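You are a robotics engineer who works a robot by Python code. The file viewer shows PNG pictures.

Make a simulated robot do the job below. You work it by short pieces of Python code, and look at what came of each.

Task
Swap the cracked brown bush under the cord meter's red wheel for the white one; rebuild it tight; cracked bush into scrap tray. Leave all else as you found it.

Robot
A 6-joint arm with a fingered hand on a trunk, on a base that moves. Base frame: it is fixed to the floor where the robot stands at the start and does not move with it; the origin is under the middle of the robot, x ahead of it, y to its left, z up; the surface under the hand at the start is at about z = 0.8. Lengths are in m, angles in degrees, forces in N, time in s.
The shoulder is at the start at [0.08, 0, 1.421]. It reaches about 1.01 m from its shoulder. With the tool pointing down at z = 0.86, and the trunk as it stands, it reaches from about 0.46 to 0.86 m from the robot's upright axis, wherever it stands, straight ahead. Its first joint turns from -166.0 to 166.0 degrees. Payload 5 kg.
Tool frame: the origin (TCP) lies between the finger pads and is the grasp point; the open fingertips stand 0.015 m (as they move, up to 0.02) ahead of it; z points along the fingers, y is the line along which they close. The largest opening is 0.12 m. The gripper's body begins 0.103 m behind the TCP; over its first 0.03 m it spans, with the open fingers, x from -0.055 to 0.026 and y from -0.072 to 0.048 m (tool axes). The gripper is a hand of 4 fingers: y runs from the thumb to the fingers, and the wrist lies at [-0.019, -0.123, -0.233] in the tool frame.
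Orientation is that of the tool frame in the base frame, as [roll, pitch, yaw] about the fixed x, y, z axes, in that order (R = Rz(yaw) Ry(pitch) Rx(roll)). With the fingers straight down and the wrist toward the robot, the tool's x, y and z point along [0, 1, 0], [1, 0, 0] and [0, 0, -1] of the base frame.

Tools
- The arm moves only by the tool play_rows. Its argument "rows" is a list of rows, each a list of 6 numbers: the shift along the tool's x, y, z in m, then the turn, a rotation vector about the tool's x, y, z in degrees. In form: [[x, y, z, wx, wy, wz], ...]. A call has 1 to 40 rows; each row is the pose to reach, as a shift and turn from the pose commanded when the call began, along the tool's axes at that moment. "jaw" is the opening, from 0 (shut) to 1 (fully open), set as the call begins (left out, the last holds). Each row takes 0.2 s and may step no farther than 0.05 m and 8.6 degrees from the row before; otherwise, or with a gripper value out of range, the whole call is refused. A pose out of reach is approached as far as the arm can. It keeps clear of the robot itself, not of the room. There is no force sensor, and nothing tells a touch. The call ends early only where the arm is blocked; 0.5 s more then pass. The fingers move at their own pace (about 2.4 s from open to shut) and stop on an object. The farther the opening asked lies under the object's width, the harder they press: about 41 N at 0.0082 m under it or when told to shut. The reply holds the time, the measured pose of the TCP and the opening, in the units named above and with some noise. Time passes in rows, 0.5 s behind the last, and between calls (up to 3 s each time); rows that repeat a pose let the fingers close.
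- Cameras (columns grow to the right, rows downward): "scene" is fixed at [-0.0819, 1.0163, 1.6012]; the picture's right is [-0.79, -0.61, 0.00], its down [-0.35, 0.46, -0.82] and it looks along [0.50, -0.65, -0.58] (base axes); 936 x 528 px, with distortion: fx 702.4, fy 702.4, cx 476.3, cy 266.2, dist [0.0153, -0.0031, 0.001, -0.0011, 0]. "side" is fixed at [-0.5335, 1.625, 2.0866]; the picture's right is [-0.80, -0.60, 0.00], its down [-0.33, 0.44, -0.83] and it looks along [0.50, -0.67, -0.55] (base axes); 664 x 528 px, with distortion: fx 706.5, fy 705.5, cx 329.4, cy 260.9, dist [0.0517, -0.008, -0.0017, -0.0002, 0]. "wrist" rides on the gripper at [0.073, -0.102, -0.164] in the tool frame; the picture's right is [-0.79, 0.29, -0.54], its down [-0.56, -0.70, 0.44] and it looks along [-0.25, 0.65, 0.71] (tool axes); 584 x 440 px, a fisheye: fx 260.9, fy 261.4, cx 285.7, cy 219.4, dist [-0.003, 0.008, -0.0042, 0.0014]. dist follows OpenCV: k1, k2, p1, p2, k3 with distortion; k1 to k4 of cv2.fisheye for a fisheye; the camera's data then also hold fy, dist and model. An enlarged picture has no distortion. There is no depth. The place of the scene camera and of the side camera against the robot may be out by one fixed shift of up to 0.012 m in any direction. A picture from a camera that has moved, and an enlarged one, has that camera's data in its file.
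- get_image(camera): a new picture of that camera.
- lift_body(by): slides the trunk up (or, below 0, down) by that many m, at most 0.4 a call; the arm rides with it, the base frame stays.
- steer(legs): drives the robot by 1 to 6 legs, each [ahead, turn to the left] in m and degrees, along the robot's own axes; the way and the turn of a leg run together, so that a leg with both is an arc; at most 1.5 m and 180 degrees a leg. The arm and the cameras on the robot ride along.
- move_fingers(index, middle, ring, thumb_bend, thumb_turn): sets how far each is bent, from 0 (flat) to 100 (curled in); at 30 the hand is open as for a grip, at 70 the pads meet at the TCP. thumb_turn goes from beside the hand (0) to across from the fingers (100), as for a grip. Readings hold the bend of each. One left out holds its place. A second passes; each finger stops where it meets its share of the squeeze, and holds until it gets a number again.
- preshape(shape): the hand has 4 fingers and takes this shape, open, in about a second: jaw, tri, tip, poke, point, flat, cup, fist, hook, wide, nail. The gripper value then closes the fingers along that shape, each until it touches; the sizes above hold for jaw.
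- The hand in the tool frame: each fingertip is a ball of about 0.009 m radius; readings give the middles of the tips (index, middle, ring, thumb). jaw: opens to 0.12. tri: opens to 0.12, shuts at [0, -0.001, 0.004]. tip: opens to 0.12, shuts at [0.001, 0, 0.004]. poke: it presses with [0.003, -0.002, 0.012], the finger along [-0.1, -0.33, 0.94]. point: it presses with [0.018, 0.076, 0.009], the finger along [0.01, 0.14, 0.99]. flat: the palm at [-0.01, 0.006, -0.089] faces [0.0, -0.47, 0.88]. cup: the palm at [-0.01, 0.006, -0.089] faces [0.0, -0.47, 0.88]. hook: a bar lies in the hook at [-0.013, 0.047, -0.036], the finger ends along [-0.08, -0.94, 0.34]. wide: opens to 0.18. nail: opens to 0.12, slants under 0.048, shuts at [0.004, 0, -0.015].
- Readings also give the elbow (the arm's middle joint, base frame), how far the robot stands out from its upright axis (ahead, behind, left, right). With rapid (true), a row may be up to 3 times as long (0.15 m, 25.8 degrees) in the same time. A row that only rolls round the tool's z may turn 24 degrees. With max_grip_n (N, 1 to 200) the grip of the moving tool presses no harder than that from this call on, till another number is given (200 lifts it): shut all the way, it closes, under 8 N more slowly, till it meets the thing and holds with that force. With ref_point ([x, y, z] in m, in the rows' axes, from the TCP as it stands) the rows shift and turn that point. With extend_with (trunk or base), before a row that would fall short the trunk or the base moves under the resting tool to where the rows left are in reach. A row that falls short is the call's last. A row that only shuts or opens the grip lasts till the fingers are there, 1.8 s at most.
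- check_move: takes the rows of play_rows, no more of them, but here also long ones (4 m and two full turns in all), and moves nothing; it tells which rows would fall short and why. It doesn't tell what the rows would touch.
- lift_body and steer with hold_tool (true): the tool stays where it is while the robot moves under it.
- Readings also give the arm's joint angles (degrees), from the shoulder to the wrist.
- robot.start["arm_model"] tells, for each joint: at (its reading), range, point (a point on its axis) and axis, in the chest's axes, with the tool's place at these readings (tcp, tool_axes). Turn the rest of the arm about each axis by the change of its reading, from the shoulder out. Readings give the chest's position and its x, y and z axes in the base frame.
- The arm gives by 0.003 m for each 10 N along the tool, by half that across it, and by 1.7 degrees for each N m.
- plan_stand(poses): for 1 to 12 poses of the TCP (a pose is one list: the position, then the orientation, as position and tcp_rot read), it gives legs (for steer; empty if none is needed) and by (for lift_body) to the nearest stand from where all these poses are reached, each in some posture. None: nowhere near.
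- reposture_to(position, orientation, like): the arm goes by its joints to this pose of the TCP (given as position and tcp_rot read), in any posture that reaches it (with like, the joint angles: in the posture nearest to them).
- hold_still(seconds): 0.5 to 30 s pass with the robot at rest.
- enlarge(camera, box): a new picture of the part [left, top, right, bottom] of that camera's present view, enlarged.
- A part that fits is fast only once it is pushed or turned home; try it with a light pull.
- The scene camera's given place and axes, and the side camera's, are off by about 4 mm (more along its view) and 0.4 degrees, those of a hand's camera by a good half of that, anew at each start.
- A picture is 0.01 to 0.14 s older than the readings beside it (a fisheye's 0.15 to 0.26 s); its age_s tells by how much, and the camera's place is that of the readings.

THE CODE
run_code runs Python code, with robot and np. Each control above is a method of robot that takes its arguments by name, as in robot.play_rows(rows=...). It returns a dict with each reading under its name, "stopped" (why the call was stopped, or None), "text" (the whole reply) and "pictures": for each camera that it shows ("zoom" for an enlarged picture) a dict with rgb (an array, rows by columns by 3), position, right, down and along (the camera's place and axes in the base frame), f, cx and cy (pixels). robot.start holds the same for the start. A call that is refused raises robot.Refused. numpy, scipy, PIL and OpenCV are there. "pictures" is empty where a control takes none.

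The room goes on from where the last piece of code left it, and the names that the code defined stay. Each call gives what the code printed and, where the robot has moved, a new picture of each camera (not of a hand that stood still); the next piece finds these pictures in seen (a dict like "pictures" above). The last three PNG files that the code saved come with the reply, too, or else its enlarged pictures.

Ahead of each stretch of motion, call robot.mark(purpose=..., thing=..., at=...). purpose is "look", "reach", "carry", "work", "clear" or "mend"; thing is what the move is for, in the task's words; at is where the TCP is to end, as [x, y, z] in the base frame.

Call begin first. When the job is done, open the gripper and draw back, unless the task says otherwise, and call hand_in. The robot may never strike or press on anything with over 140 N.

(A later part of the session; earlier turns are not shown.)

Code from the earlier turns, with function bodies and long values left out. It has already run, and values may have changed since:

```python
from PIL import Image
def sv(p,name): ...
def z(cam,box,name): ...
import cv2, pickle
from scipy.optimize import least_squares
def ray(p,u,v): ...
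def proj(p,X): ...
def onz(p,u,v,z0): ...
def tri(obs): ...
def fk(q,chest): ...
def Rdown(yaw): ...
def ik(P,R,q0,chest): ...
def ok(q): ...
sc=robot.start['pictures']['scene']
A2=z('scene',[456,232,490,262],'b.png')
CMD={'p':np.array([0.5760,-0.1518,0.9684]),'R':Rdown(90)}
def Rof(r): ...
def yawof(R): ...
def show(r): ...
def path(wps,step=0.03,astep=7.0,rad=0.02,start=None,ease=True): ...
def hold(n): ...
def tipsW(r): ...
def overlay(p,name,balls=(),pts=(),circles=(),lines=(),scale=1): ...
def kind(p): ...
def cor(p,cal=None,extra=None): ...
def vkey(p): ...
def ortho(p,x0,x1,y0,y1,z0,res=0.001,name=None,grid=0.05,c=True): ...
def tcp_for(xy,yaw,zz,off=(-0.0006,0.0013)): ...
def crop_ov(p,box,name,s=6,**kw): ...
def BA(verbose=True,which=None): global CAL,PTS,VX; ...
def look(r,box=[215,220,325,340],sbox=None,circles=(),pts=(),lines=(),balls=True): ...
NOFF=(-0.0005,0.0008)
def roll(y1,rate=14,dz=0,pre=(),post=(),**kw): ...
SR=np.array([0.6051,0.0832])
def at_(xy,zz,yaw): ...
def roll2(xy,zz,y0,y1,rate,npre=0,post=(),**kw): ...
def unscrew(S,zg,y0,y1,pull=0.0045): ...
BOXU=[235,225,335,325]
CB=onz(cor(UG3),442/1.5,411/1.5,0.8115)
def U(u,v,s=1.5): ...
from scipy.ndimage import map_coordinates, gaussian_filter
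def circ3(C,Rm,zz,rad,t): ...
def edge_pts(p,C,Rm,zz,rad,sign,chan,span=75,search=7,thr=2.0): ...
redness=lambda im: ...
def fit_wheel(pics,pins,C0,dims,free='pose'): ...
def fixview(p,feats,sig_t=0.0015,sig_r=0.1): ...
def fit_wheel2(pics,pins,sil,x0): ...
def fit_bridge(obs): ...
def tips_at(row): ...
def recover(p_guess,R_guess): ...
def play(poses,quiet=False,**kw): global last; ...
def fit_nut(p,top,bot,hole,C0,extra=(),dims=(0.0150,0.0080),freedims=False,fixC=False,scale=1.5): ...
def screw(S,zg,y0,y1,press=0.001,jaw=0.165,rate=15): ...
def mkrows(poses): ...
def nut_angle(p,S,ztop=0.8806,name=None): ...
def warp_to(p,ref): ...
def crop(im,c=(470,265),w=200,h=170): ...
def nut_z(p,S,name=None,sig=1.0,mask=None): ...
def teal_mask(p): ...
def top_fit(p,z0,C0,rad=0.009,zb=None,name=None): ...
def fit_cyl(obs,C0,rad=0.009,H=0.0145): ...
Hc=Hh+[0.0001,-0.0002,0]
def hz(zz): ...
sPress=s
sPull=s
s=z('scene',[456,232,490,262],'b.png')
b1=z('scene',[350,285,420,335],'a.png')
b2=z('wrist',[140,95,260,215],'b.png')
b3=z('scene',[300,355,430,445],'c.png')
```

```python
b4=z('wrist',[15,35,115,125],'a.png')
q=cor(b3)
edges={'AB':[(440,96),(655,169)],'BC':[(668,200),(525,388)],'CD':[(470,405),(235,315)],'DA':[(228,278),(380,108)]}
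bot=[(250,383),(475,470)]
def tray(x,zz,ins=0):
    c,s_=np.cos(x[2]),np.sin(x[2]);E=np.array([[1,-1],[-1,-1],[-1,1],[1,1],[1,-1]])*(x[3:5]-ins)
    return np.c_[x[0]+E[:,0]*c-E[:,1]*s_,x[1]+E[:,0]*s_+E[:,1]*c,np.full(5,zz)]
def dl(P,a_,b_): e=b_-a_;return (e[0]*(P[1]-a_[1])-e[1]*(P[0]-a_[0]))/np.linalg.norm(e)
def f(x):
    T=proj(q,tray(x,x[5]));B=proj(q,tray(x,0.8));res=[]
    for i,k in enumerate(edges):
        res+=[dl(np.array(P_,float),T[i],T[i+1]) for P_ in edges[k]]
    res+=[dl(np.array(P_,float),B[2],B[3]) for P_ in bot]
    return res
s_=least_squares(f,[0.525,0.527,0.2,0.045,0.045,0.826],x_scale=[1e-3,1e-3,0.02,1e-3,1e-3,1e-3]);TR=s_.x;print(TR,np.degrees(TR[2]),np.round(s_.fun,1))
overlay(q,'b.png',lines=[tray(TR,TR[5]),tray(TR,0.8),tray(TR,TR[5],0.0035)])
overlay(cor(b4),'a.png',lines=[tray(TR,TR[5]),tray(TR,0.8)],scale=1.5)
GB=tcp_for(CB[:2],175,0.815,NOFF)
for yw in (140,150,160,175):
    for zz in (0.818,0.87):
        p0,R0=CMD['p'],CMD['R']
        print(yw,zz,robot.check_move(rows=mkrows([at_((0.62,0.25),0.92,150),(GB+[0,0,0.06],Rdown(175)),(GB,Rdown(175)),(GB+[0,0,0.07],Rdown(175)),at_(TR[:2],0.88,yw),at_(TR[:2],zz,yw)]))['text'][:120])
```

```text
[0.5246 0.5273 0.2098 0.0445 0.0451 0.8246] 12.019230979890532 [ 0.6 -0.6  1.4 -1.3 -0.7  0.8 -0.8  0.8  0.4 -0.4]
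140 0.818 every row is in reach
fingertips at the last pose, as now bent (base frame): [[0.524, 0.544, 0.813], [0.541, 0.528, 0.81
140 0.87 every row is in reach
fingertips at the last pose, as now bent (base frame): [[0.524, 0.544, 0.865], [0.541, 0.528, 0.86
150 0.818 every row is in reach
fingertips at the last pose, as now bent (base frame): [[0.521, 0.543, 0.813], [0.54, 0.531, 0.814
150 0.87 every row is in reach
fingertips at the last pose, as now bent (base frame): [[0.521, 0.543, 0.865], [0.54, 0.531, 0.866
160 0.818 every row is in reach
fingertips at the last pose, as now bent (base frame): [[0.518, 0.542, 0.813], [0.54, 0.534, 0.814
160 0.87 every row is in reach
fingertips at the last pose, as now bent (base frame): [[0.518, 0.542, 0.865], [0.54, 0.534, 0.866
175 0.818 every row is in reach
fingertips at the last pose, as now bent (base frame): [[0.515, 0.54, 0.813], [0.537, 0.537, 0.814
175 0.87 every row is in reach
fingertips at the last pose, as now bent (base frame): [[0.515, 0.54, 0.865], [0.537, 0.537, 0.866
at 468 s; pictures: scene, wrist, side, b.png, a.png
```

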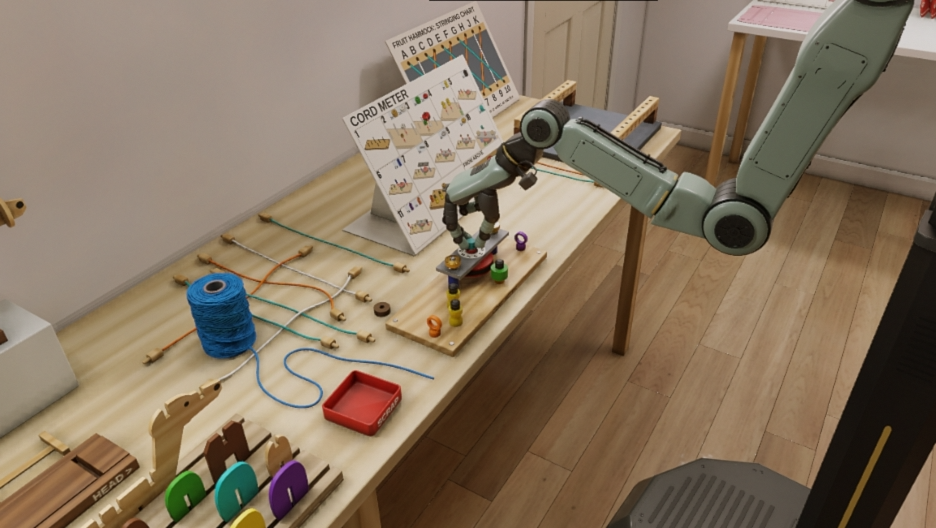

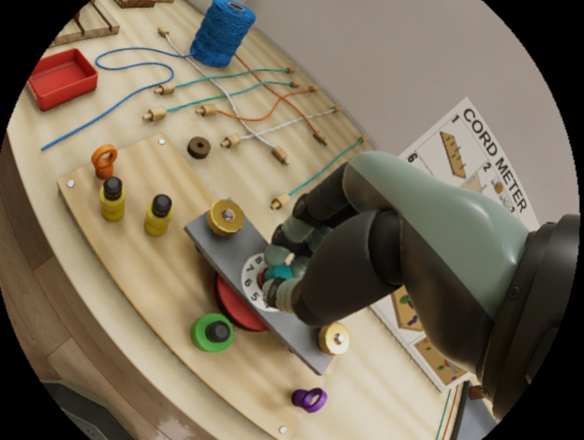

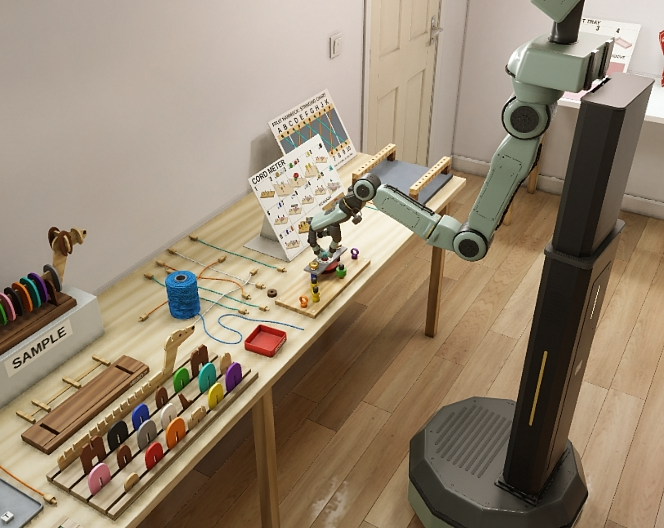

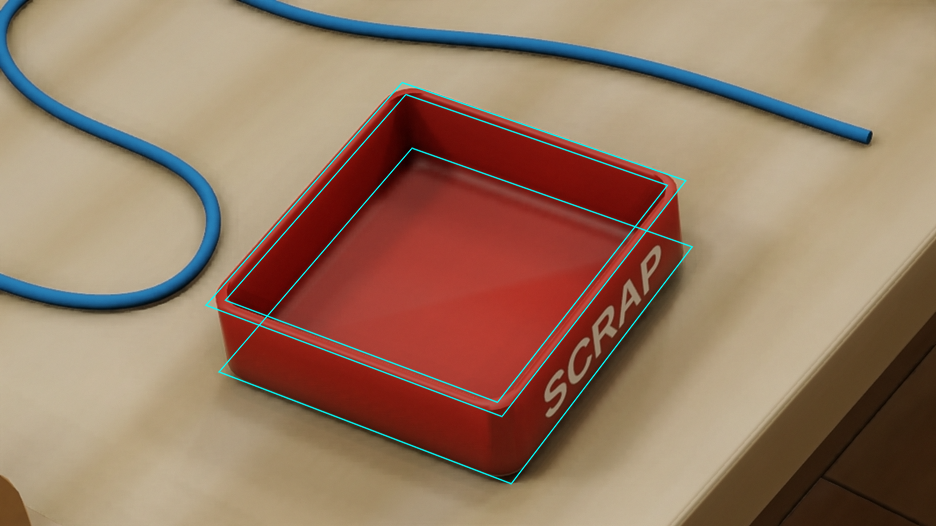

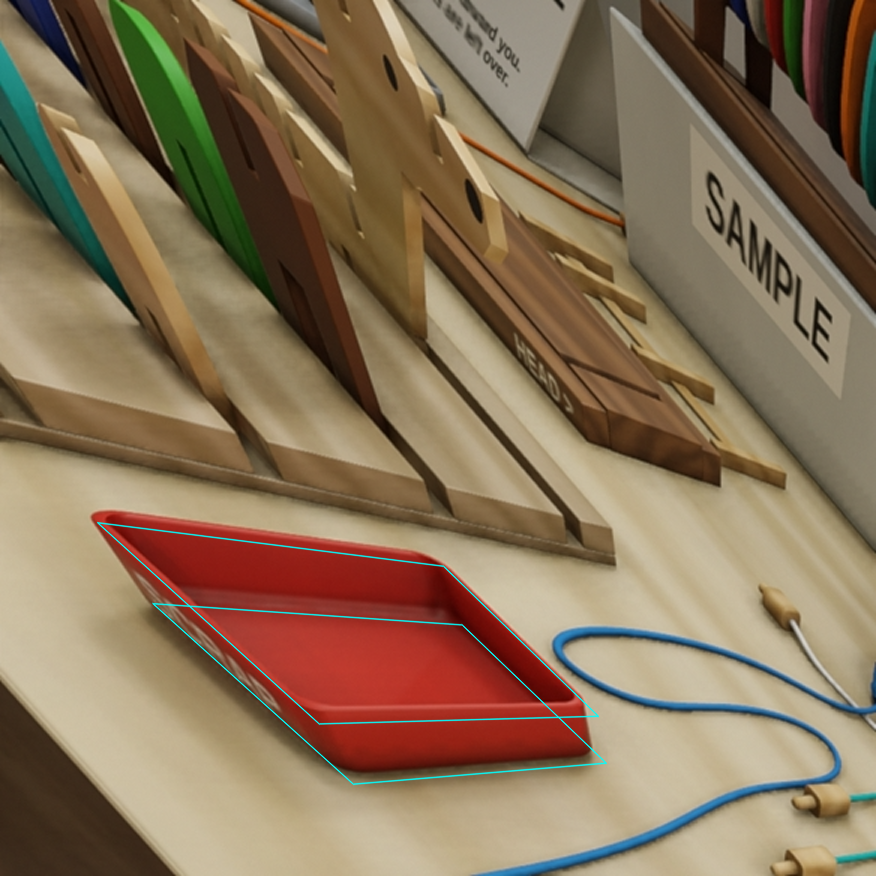

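```python
r=play([hz(v) for v in (0.8845,0.8825,0.8808,0.8805,0.8818)],quiet=True)
robot.mark(purpose="clear",thing="teal pointer",at=[float(Hc[0]),float(Hc[1]),0.915])
r=play([hz(0.8822)]*3+[hz(0.884)],jaw=0.33,quiet=True)
print(r['gripper_width'])
RBu=Rdown(175)
robot.mark(purpose="reach",thing="cracked brown bush",at=[float(v) for v in GB])
wps=[(np.array([Hc[0],Hc[1],0.922]),Rdown(120)),(np.array([0.645,0.28,0.918]),Rdown(160)),(GB+[0,0,0.06],RBu),(GB+[0,0,0.018],RBu)]
P=path(wps,step=0.028,astep=7.5,rad=0.025)
P+=[(GB+[0,0,dz],RBu) for dz in (0.011,0.005,0.0015,0,0)]
r=play(P)
a,s=look(r,BOXU,circles=[([CB[0],CB[1],0.8115],0.015)])
s2=z('scene',[456,232,490,262],'c.png')
Image.fromarray(np.vstack([A2['rgb'][100:460],s2['rgb'][100:460]])).save('c.png')
```

```text
0.0399
t 475.1 stop None pos [0.6657, 0.3385, 0.8157] rot [179.7, 0.2, 174.9] err mm [1.  0.9 0.7] erot [ 0.3 -0.2 -0.1] w 0.0402
   tips [[0.0107, 0.0291, 0.0056], [-0.011, 0.0284, 0.0036], [-0.0331, -0.0081, -0.0649], [-0.0002, -0.0305, 0.0037]] q [-19.8, 42.4, 0.0, 37.5, 36.5, -66.9, -76.0] chest [0.0004, 0.0007, 1.4217]
at 475 s; pictures: scene, wrist, side, a.png, b.png, c.png
```

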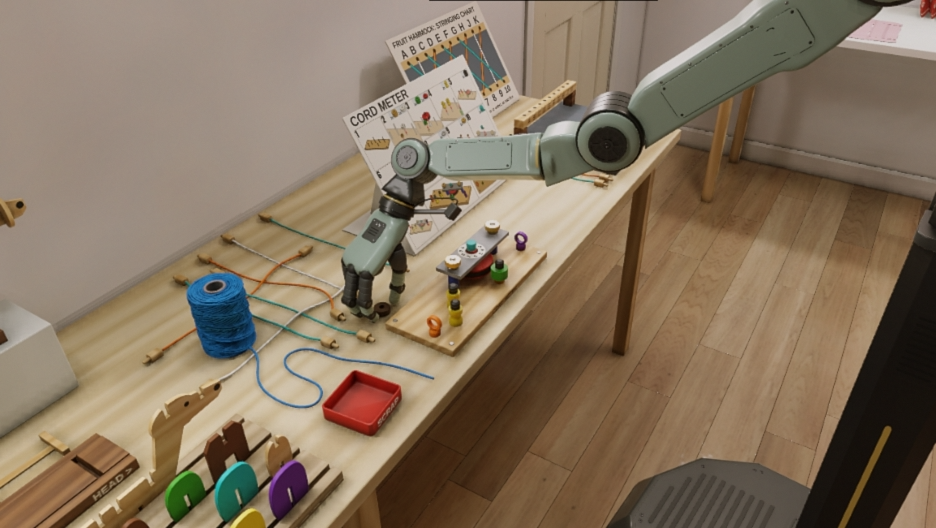

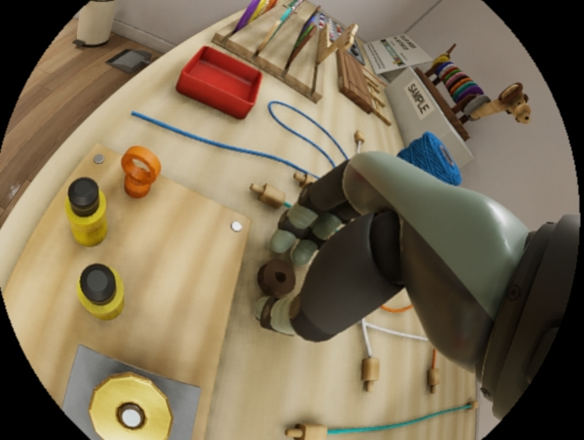

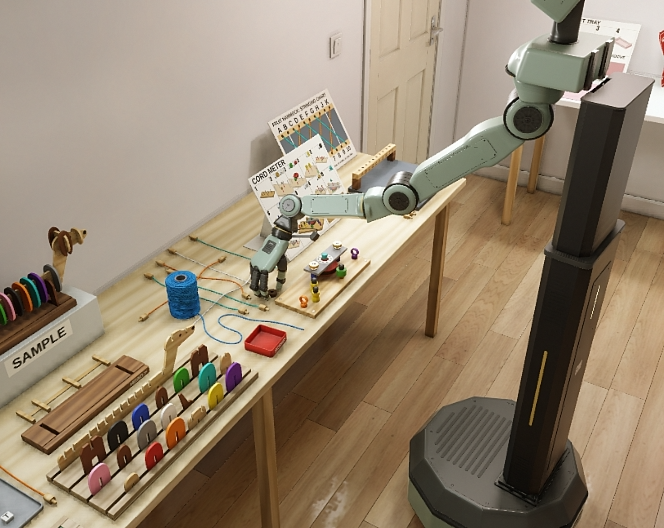

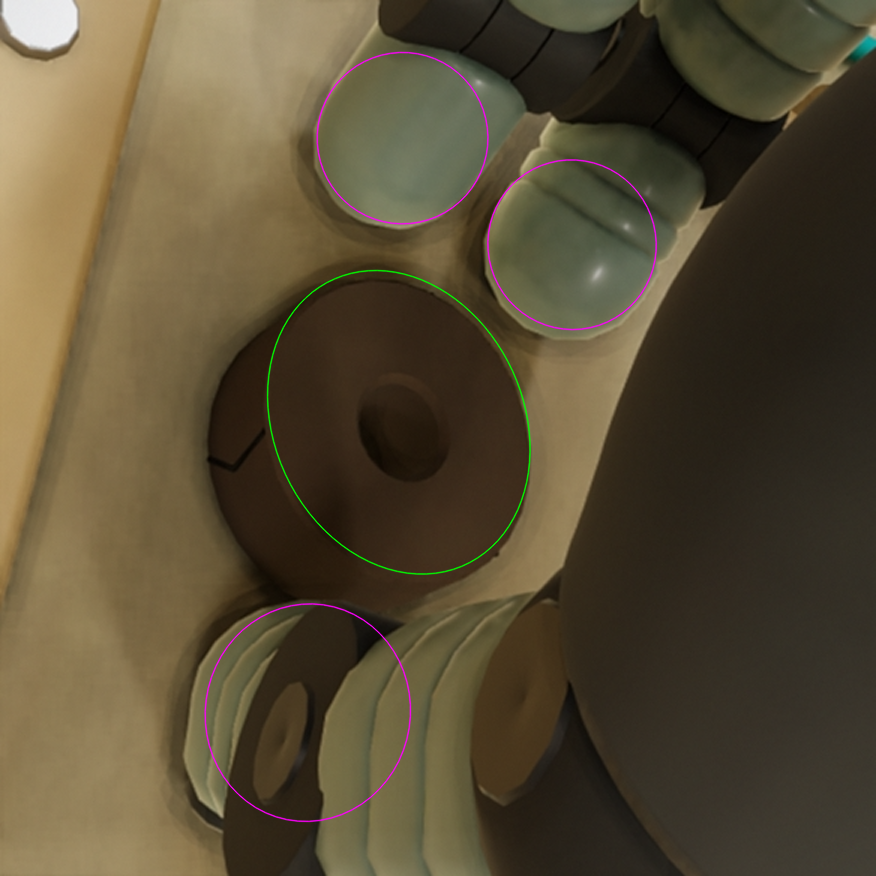

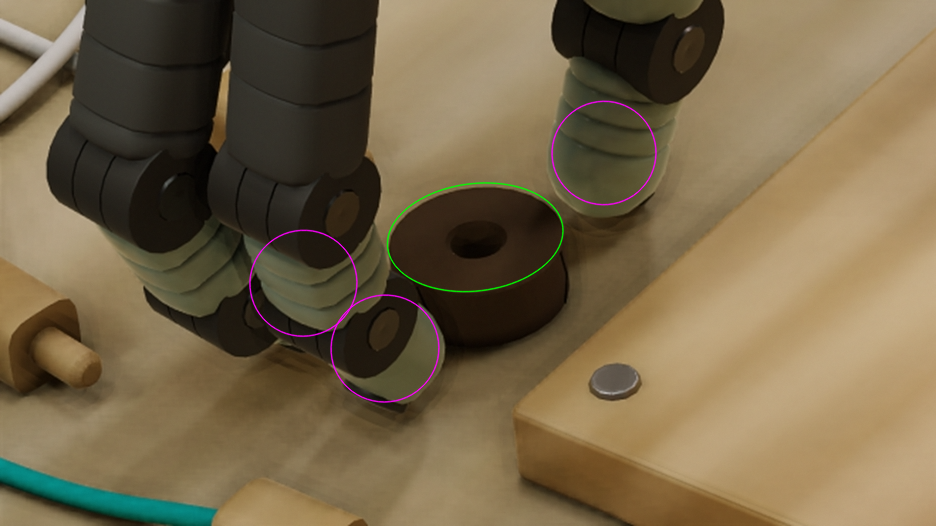

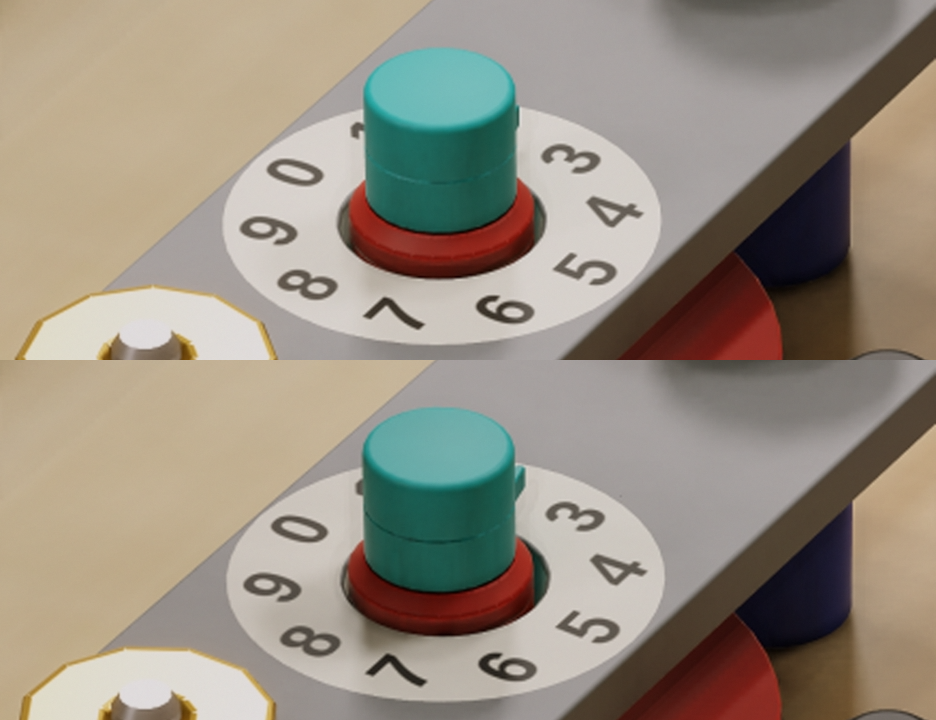

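```python
r=play([(GB,RBu)]*4,jaw=0.17)
YT=147; RT=Rdown(YT)
Tc=np.r_[TR[:2]-0.008*np.array([np.cos(np.radians(57)),np.sin(np.radians(57))]),0.8198]
robot.mark(purpose="carry",thing="cracked brown bush",at=[float(v) for v in Tc])
wps=[(GB+[0,0,0.058],RBu),(Tc+[0,0,0.058],RT),(Tc+[0,0,0.026],RT)]
P=path(wps,step=0.028,astep=7.5,rad=0.025);P=P+[P[-1]]*2
r=play(P)
a,s=look(r,[190,190,350,350],sbox=[300,340,430,445],lines=[tray(TR,TR[5],0.0035)])
```

```text
t 477.2 stop None pos [0.6656, 0.3388, 0.8155] rot [179.8, 0.2, 174.9] err mm [0.9 1.2 0.5] erot [ 0.2 -0.2 -0.1] w 0.0216
   tips [[0.012, 0.0186, 0.0045], [-0.0112, 0.0205, 0.005], [-0.033, -0.0059, -0.0766], [0.0, -0.0205, 0.0029]] q [-19.8, 42.4, 0.0, 37.4, 36.5, -66.9, -76.0] chest [0.0003, 0.0008, 1.4217]
t 480.7 stop None pos [0.5199, 0.5217, 0.8465] rot [-179.9, -0.2, 147.2] err mm [-0.4  1.1  0.7] erot [0.  0.2 0.2] w 0.0202
   tips [[0.0116, 0.0195, 0.0052], [-0.0112, 0.0205, 0.005], [-0.0333, -0.0049, -0.0769], [-0.0003, -0.0216, 0.0042]] q [-46.4, 27.3, 0.0, 69.5, 7.5, -60.6, -12.4] chest [0.0006, 0.001, 1.4217]
at 481 s; pictures: scene, wrist, side, a.png, b.png
```

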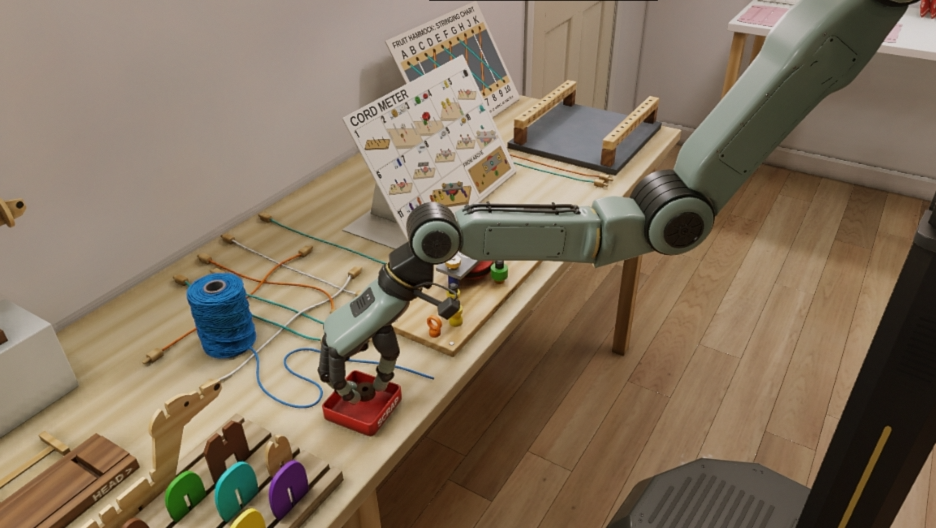

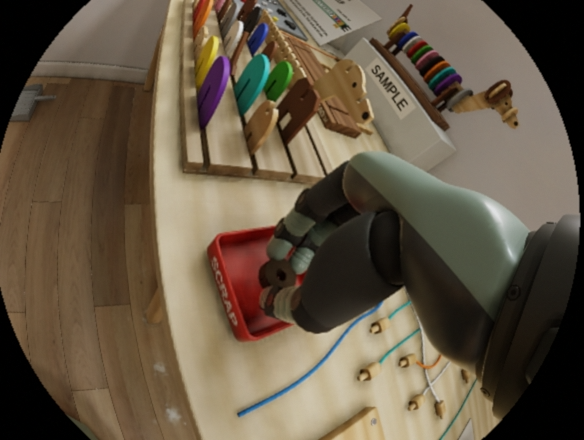

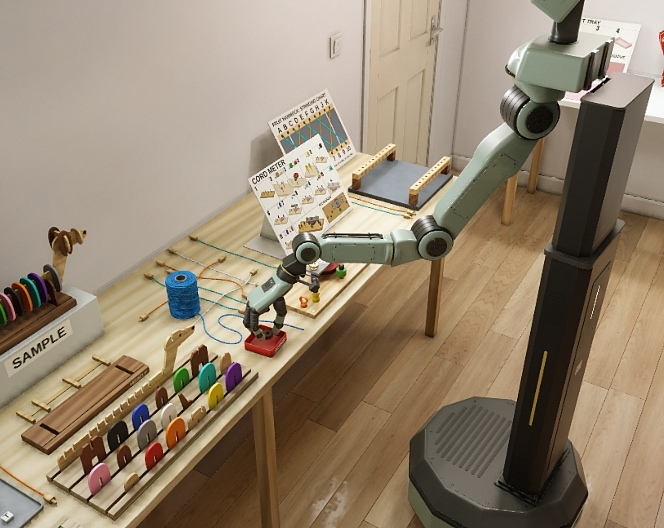

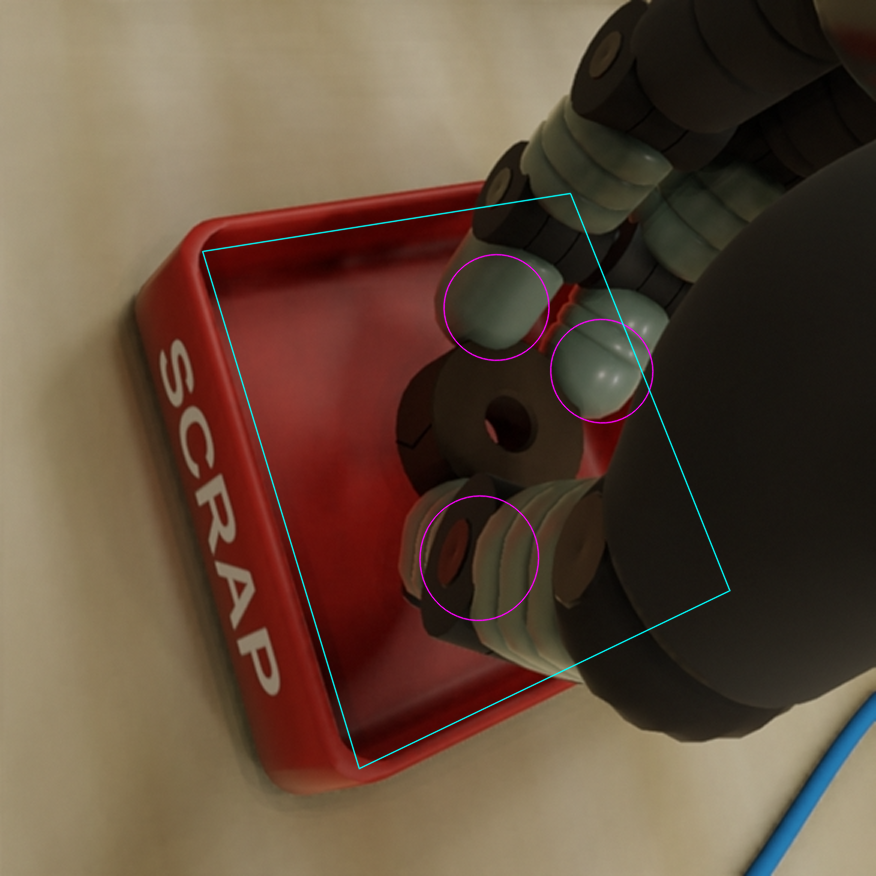

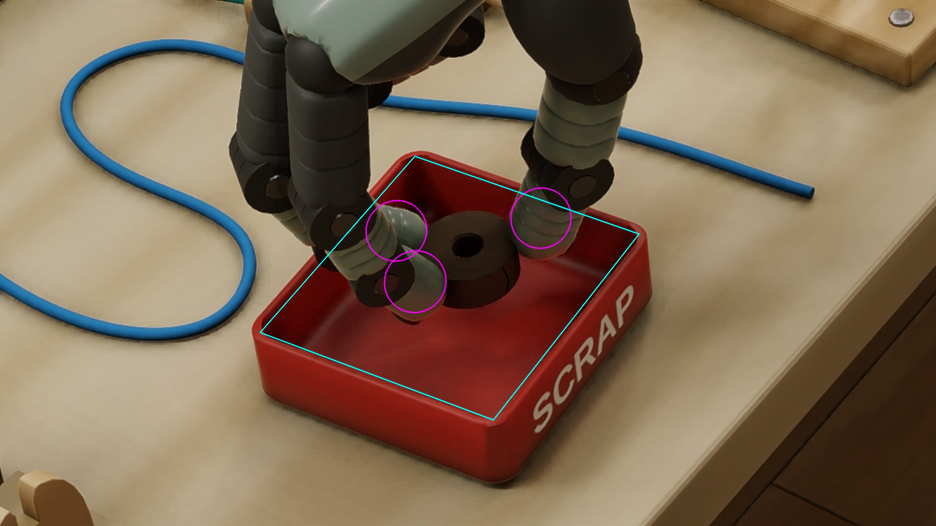

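```python
r=play([(Tc+[0,0,dz],RT) for dz in (0.021,0.013,0.006,0.002,0.0)],quiet=True)
END=np.array([0.47,0.42,0.99])
robot.mark(purpose="clear",thing="cracked brown bush",at=[float(v) for v in END])
r=play([(Tc,RT)]*3,jaw=0.275)
s=z('scene',[300,340,430,445],'a.png')
if r['gripper_width']>0.030:
    P=path([(Tc+[0,0,0.035],RT)],step=0.014,ease=False)
    r=play(P,quiet=True)
    P=path([(Tc+[0,0,0.09],RT),(END,Rdown(135))],step=0.032,rad=0.03)
    r=play(P+[P[-1]],jaw=0.8)
    s=z('scene',[300,355,430,445],'b.png'); overlay(cor(s),'b.png',lines=[tray(TR,TR[5])])
```

```text
t 484.0 stop None pos [0.5203, 0.5207, 0.8195] rot [-179.8, -0.2, 147.3] err mm [ 0.   0.1 -0.3] erot [-0.1  0.3  0.3] w 0.0325
   tips [[0.0112, 0.0251, 0.0048], [-0.0124, 0.0254, 0.0052], [-0.0333, -0.0049, -0.0769], [-0.0007, -0.0269, 0.004]] q [-46.2, 27.6, 0.0, 64.7, 8.0, -56.1, -13.4] chest [0.0005, 0.0009, 1.4217]
t 487.1 stop None pos [0.4704, 0.418, 0.9909] rot [179.6, -0.2, 135.1] err mm [ 0.4 -2.   0.9] erot [ 0.4 -0.1  0.1] w 0.0977
   tips [[0.0111, 0.0571, 0.0055], [-0.0122, 0.0576, 0.004], [-0.0325, -0.0089, -0.066], [0.0, -0.0582, 0.0043]] q [-44.9, 17.2, 0.0, 110.9, 0.3, -90.7, 0.0] chest [0.0005, 0.0008, 1.4217]
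at 487 s; pictures: scene, wrist, side, a.png, b.png
```

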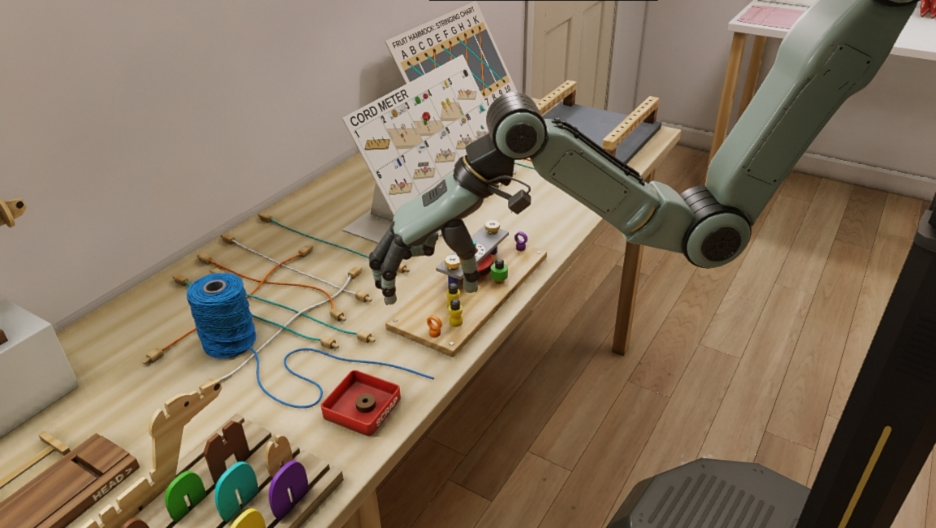

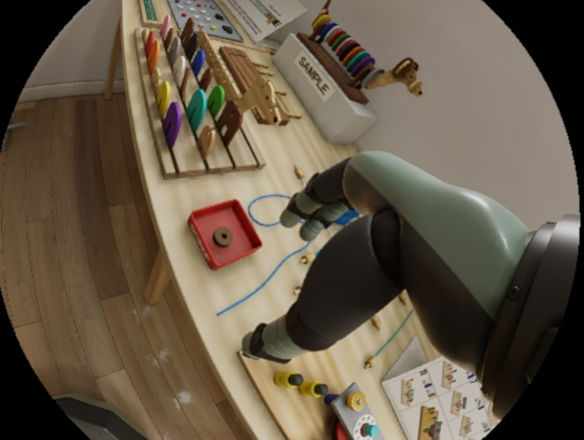

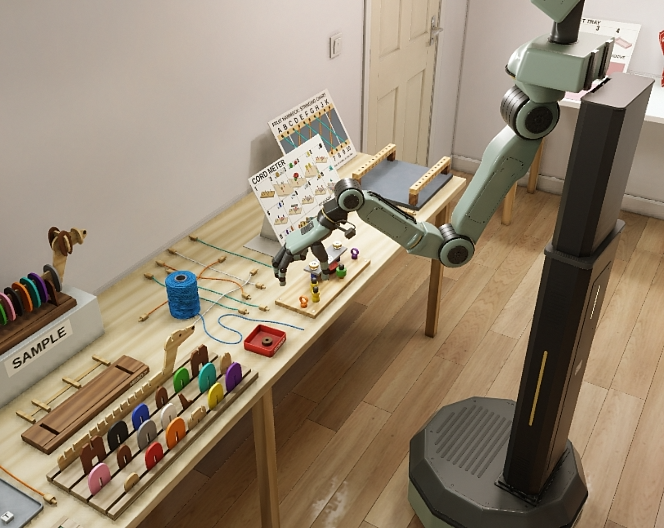

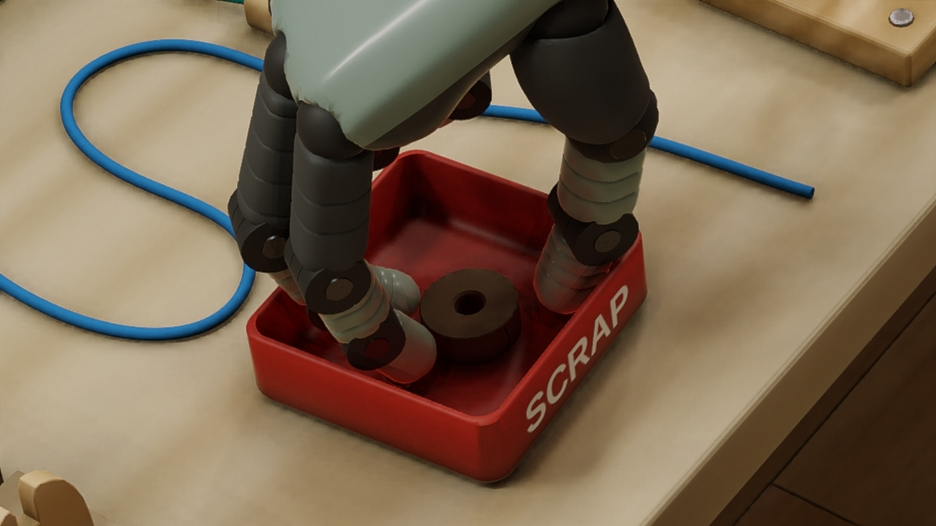

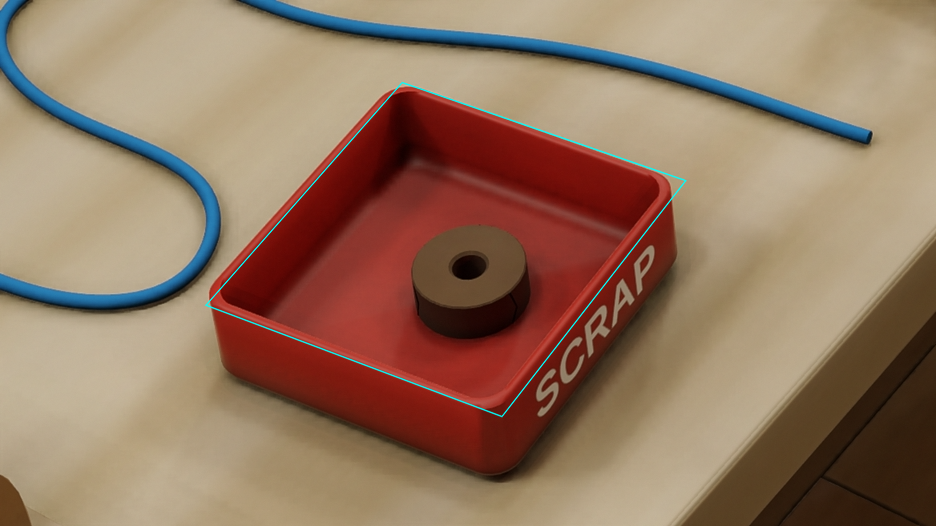

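```python
now=robot.get_image(camera='scene')['pictures']['scene']
A=sc['rgb'].astype(float);B=now['rgb'].astype(float)
g=A.mean((0,1))/B.mean((0,1));D=np.abs(gaussian_filter(A,(0.8,0.8,0))-gaussian_filter(B*g,(0.8,0.8,0))).max(2)
Image.fromarray(np.vstack([sc['rgb'],now['rgb'],np.repeat(np.clip(D*4,0,255).astype(np.uint8)[...,None],3,2)])).save('a.png')
w=z('wrist',[300,365,400,440],'b.png')
s=z('side',[280,235,375,315],'c.png')
```

```text
at 487 s; pictures: a.png, b.png, c.png
```

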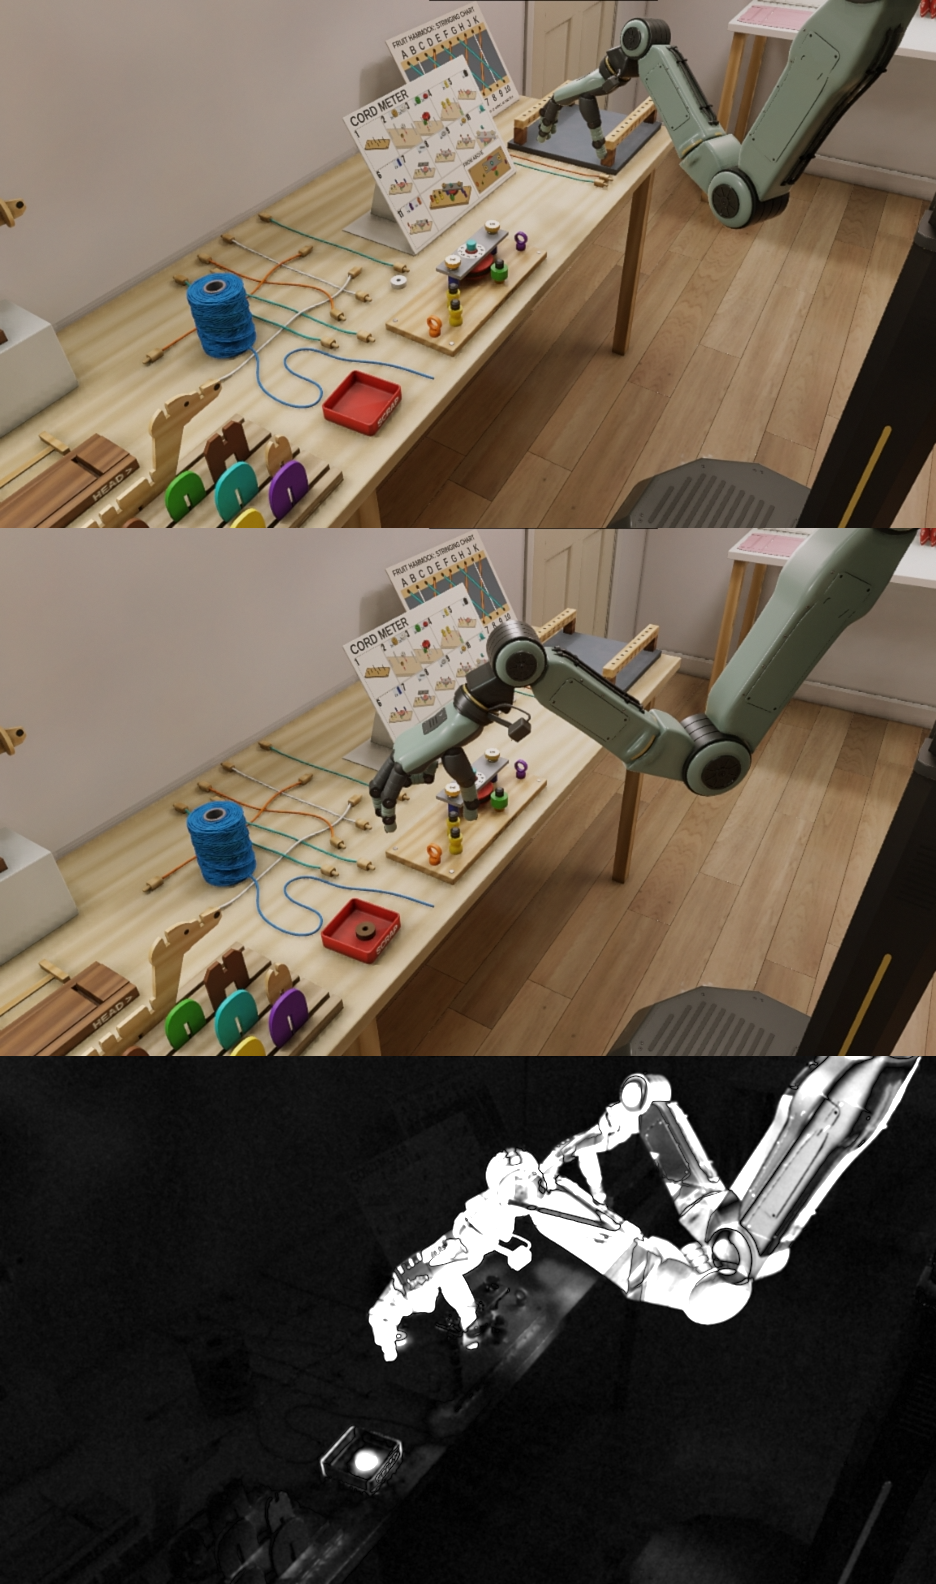

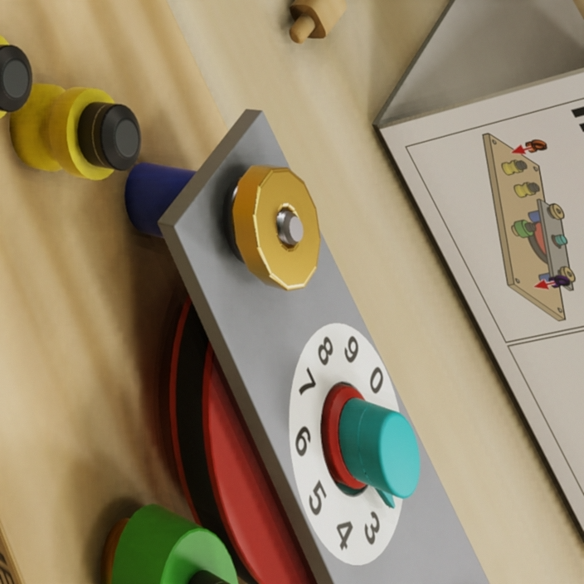

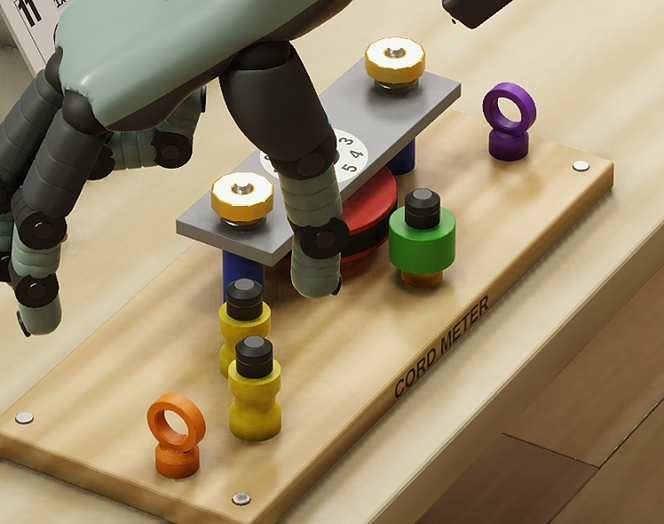

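```python
def box_of(p):
    h,w=p['rgb'].shape[:2];c=[]
    for u,v in ((0,h/2),(w-1,h/2),(w/2,0),(w/2,h-1)):
        o,d=ray(p,u,v);c.append(proj(sc,o+d)[0])
    return [c[0][0],c[2][1],c[1][0],c[3][1]]
for nm in ('ps','S0'):
    p=globals()[nm];bx=box_of(p);cx_,cy_=(bx[0]+bx[2])/2,(bx[1]+bx[3])/2
    best=None
    hh=(bx[3]-bx[1])/2
    for dh in (-1,0,1):
        box=[int(round(cx_-hh)),int(round(cy_-hh-dh*0.5)),int(round(cx_+hh)),int(round(cy_+hh+dh*0.5))]
        pn=robot.enlarge(camera='scene',box=box)['pictures']['zoom']
        print(nm,box,round(p['f']),round(pn['f']),'start',nut_z(p,SR,None,0.7),'now',nut_z(pn,SR,None,0.7))
pn=robot.enlarge(camera='scene',box=[456,232,490,262])['pictures']['zoom']
Image.fromarray(cv2.resize(np.vstack([A2['rgb'][0:110,640:900],pn['rgb'][0:110,640:900]]),None,fx=4,fy=4,interpolation=cv2.INTER_CUBIC)).save('a.png')
```

```text
ps [436, 212, 524, 299] 4194 4241 start [  0.132   0.948  10.939 -62.711] now [ -0.331   0.979   4.382 -62.461]
ps [436, 212, 524, 300] 4194 4194 start [  0.132   0.948  10.939 -62.711] now [ -0.355   1.029   4.317 -62.067]
ps [436, 211, 524, 300] 4194 4149 start [  0.132   0.948  10.939 -62.711] now [ -0.404   1.055   4.394 -62.516]
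S0 [390, 206, 550, 364] 2309 2337 start [ -0.002   1.111   1.355 -64.967] now [ -0.012   1.049   1.355 -63.358]
S0 [390, 205, 550, 365] 2309 2309 start [ -0.002   1.111   1.355 -64.967] now [ -0.016   0.964   1.354 -63.238]
S0 [390, 205, 550, 365] 2309 2309 start [ -0.002   1.111   1.355 -64.967] now [ -0.015   0.972   1.355 -63.256]
at 487 s; pictures: a.png
```

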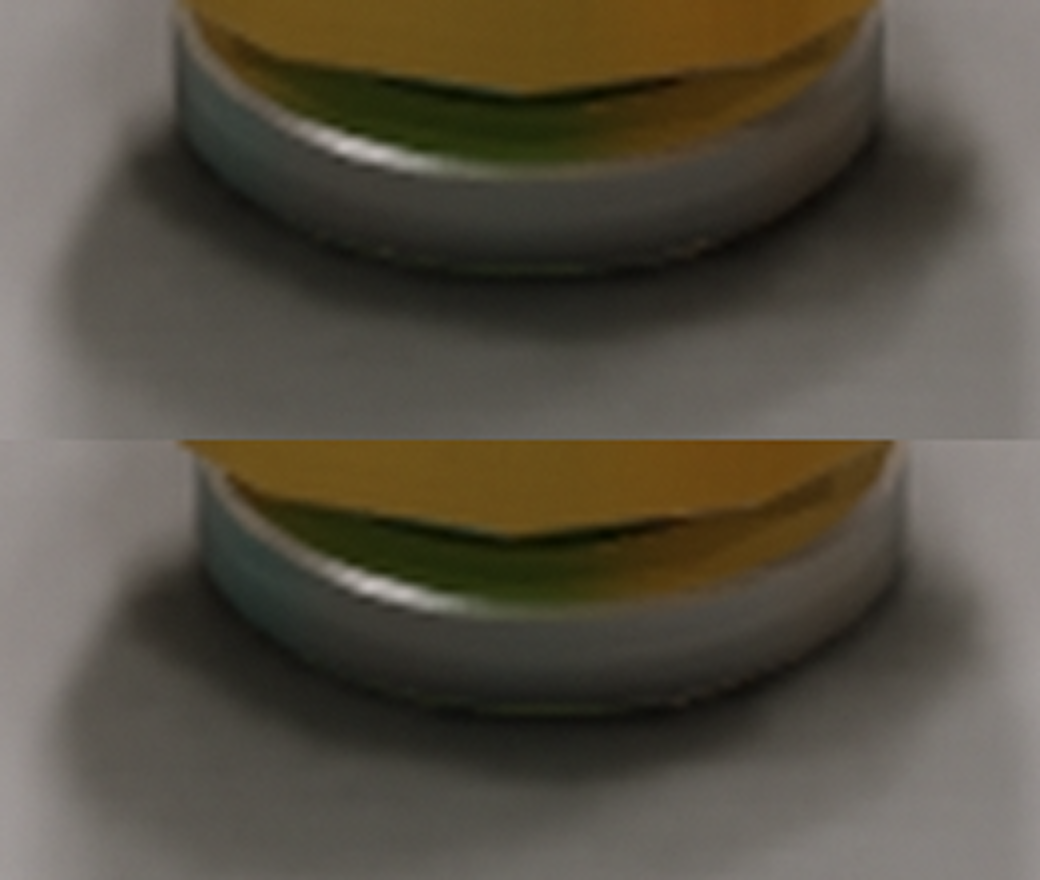

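Request:
hand_in()

```text
Handed in.
```

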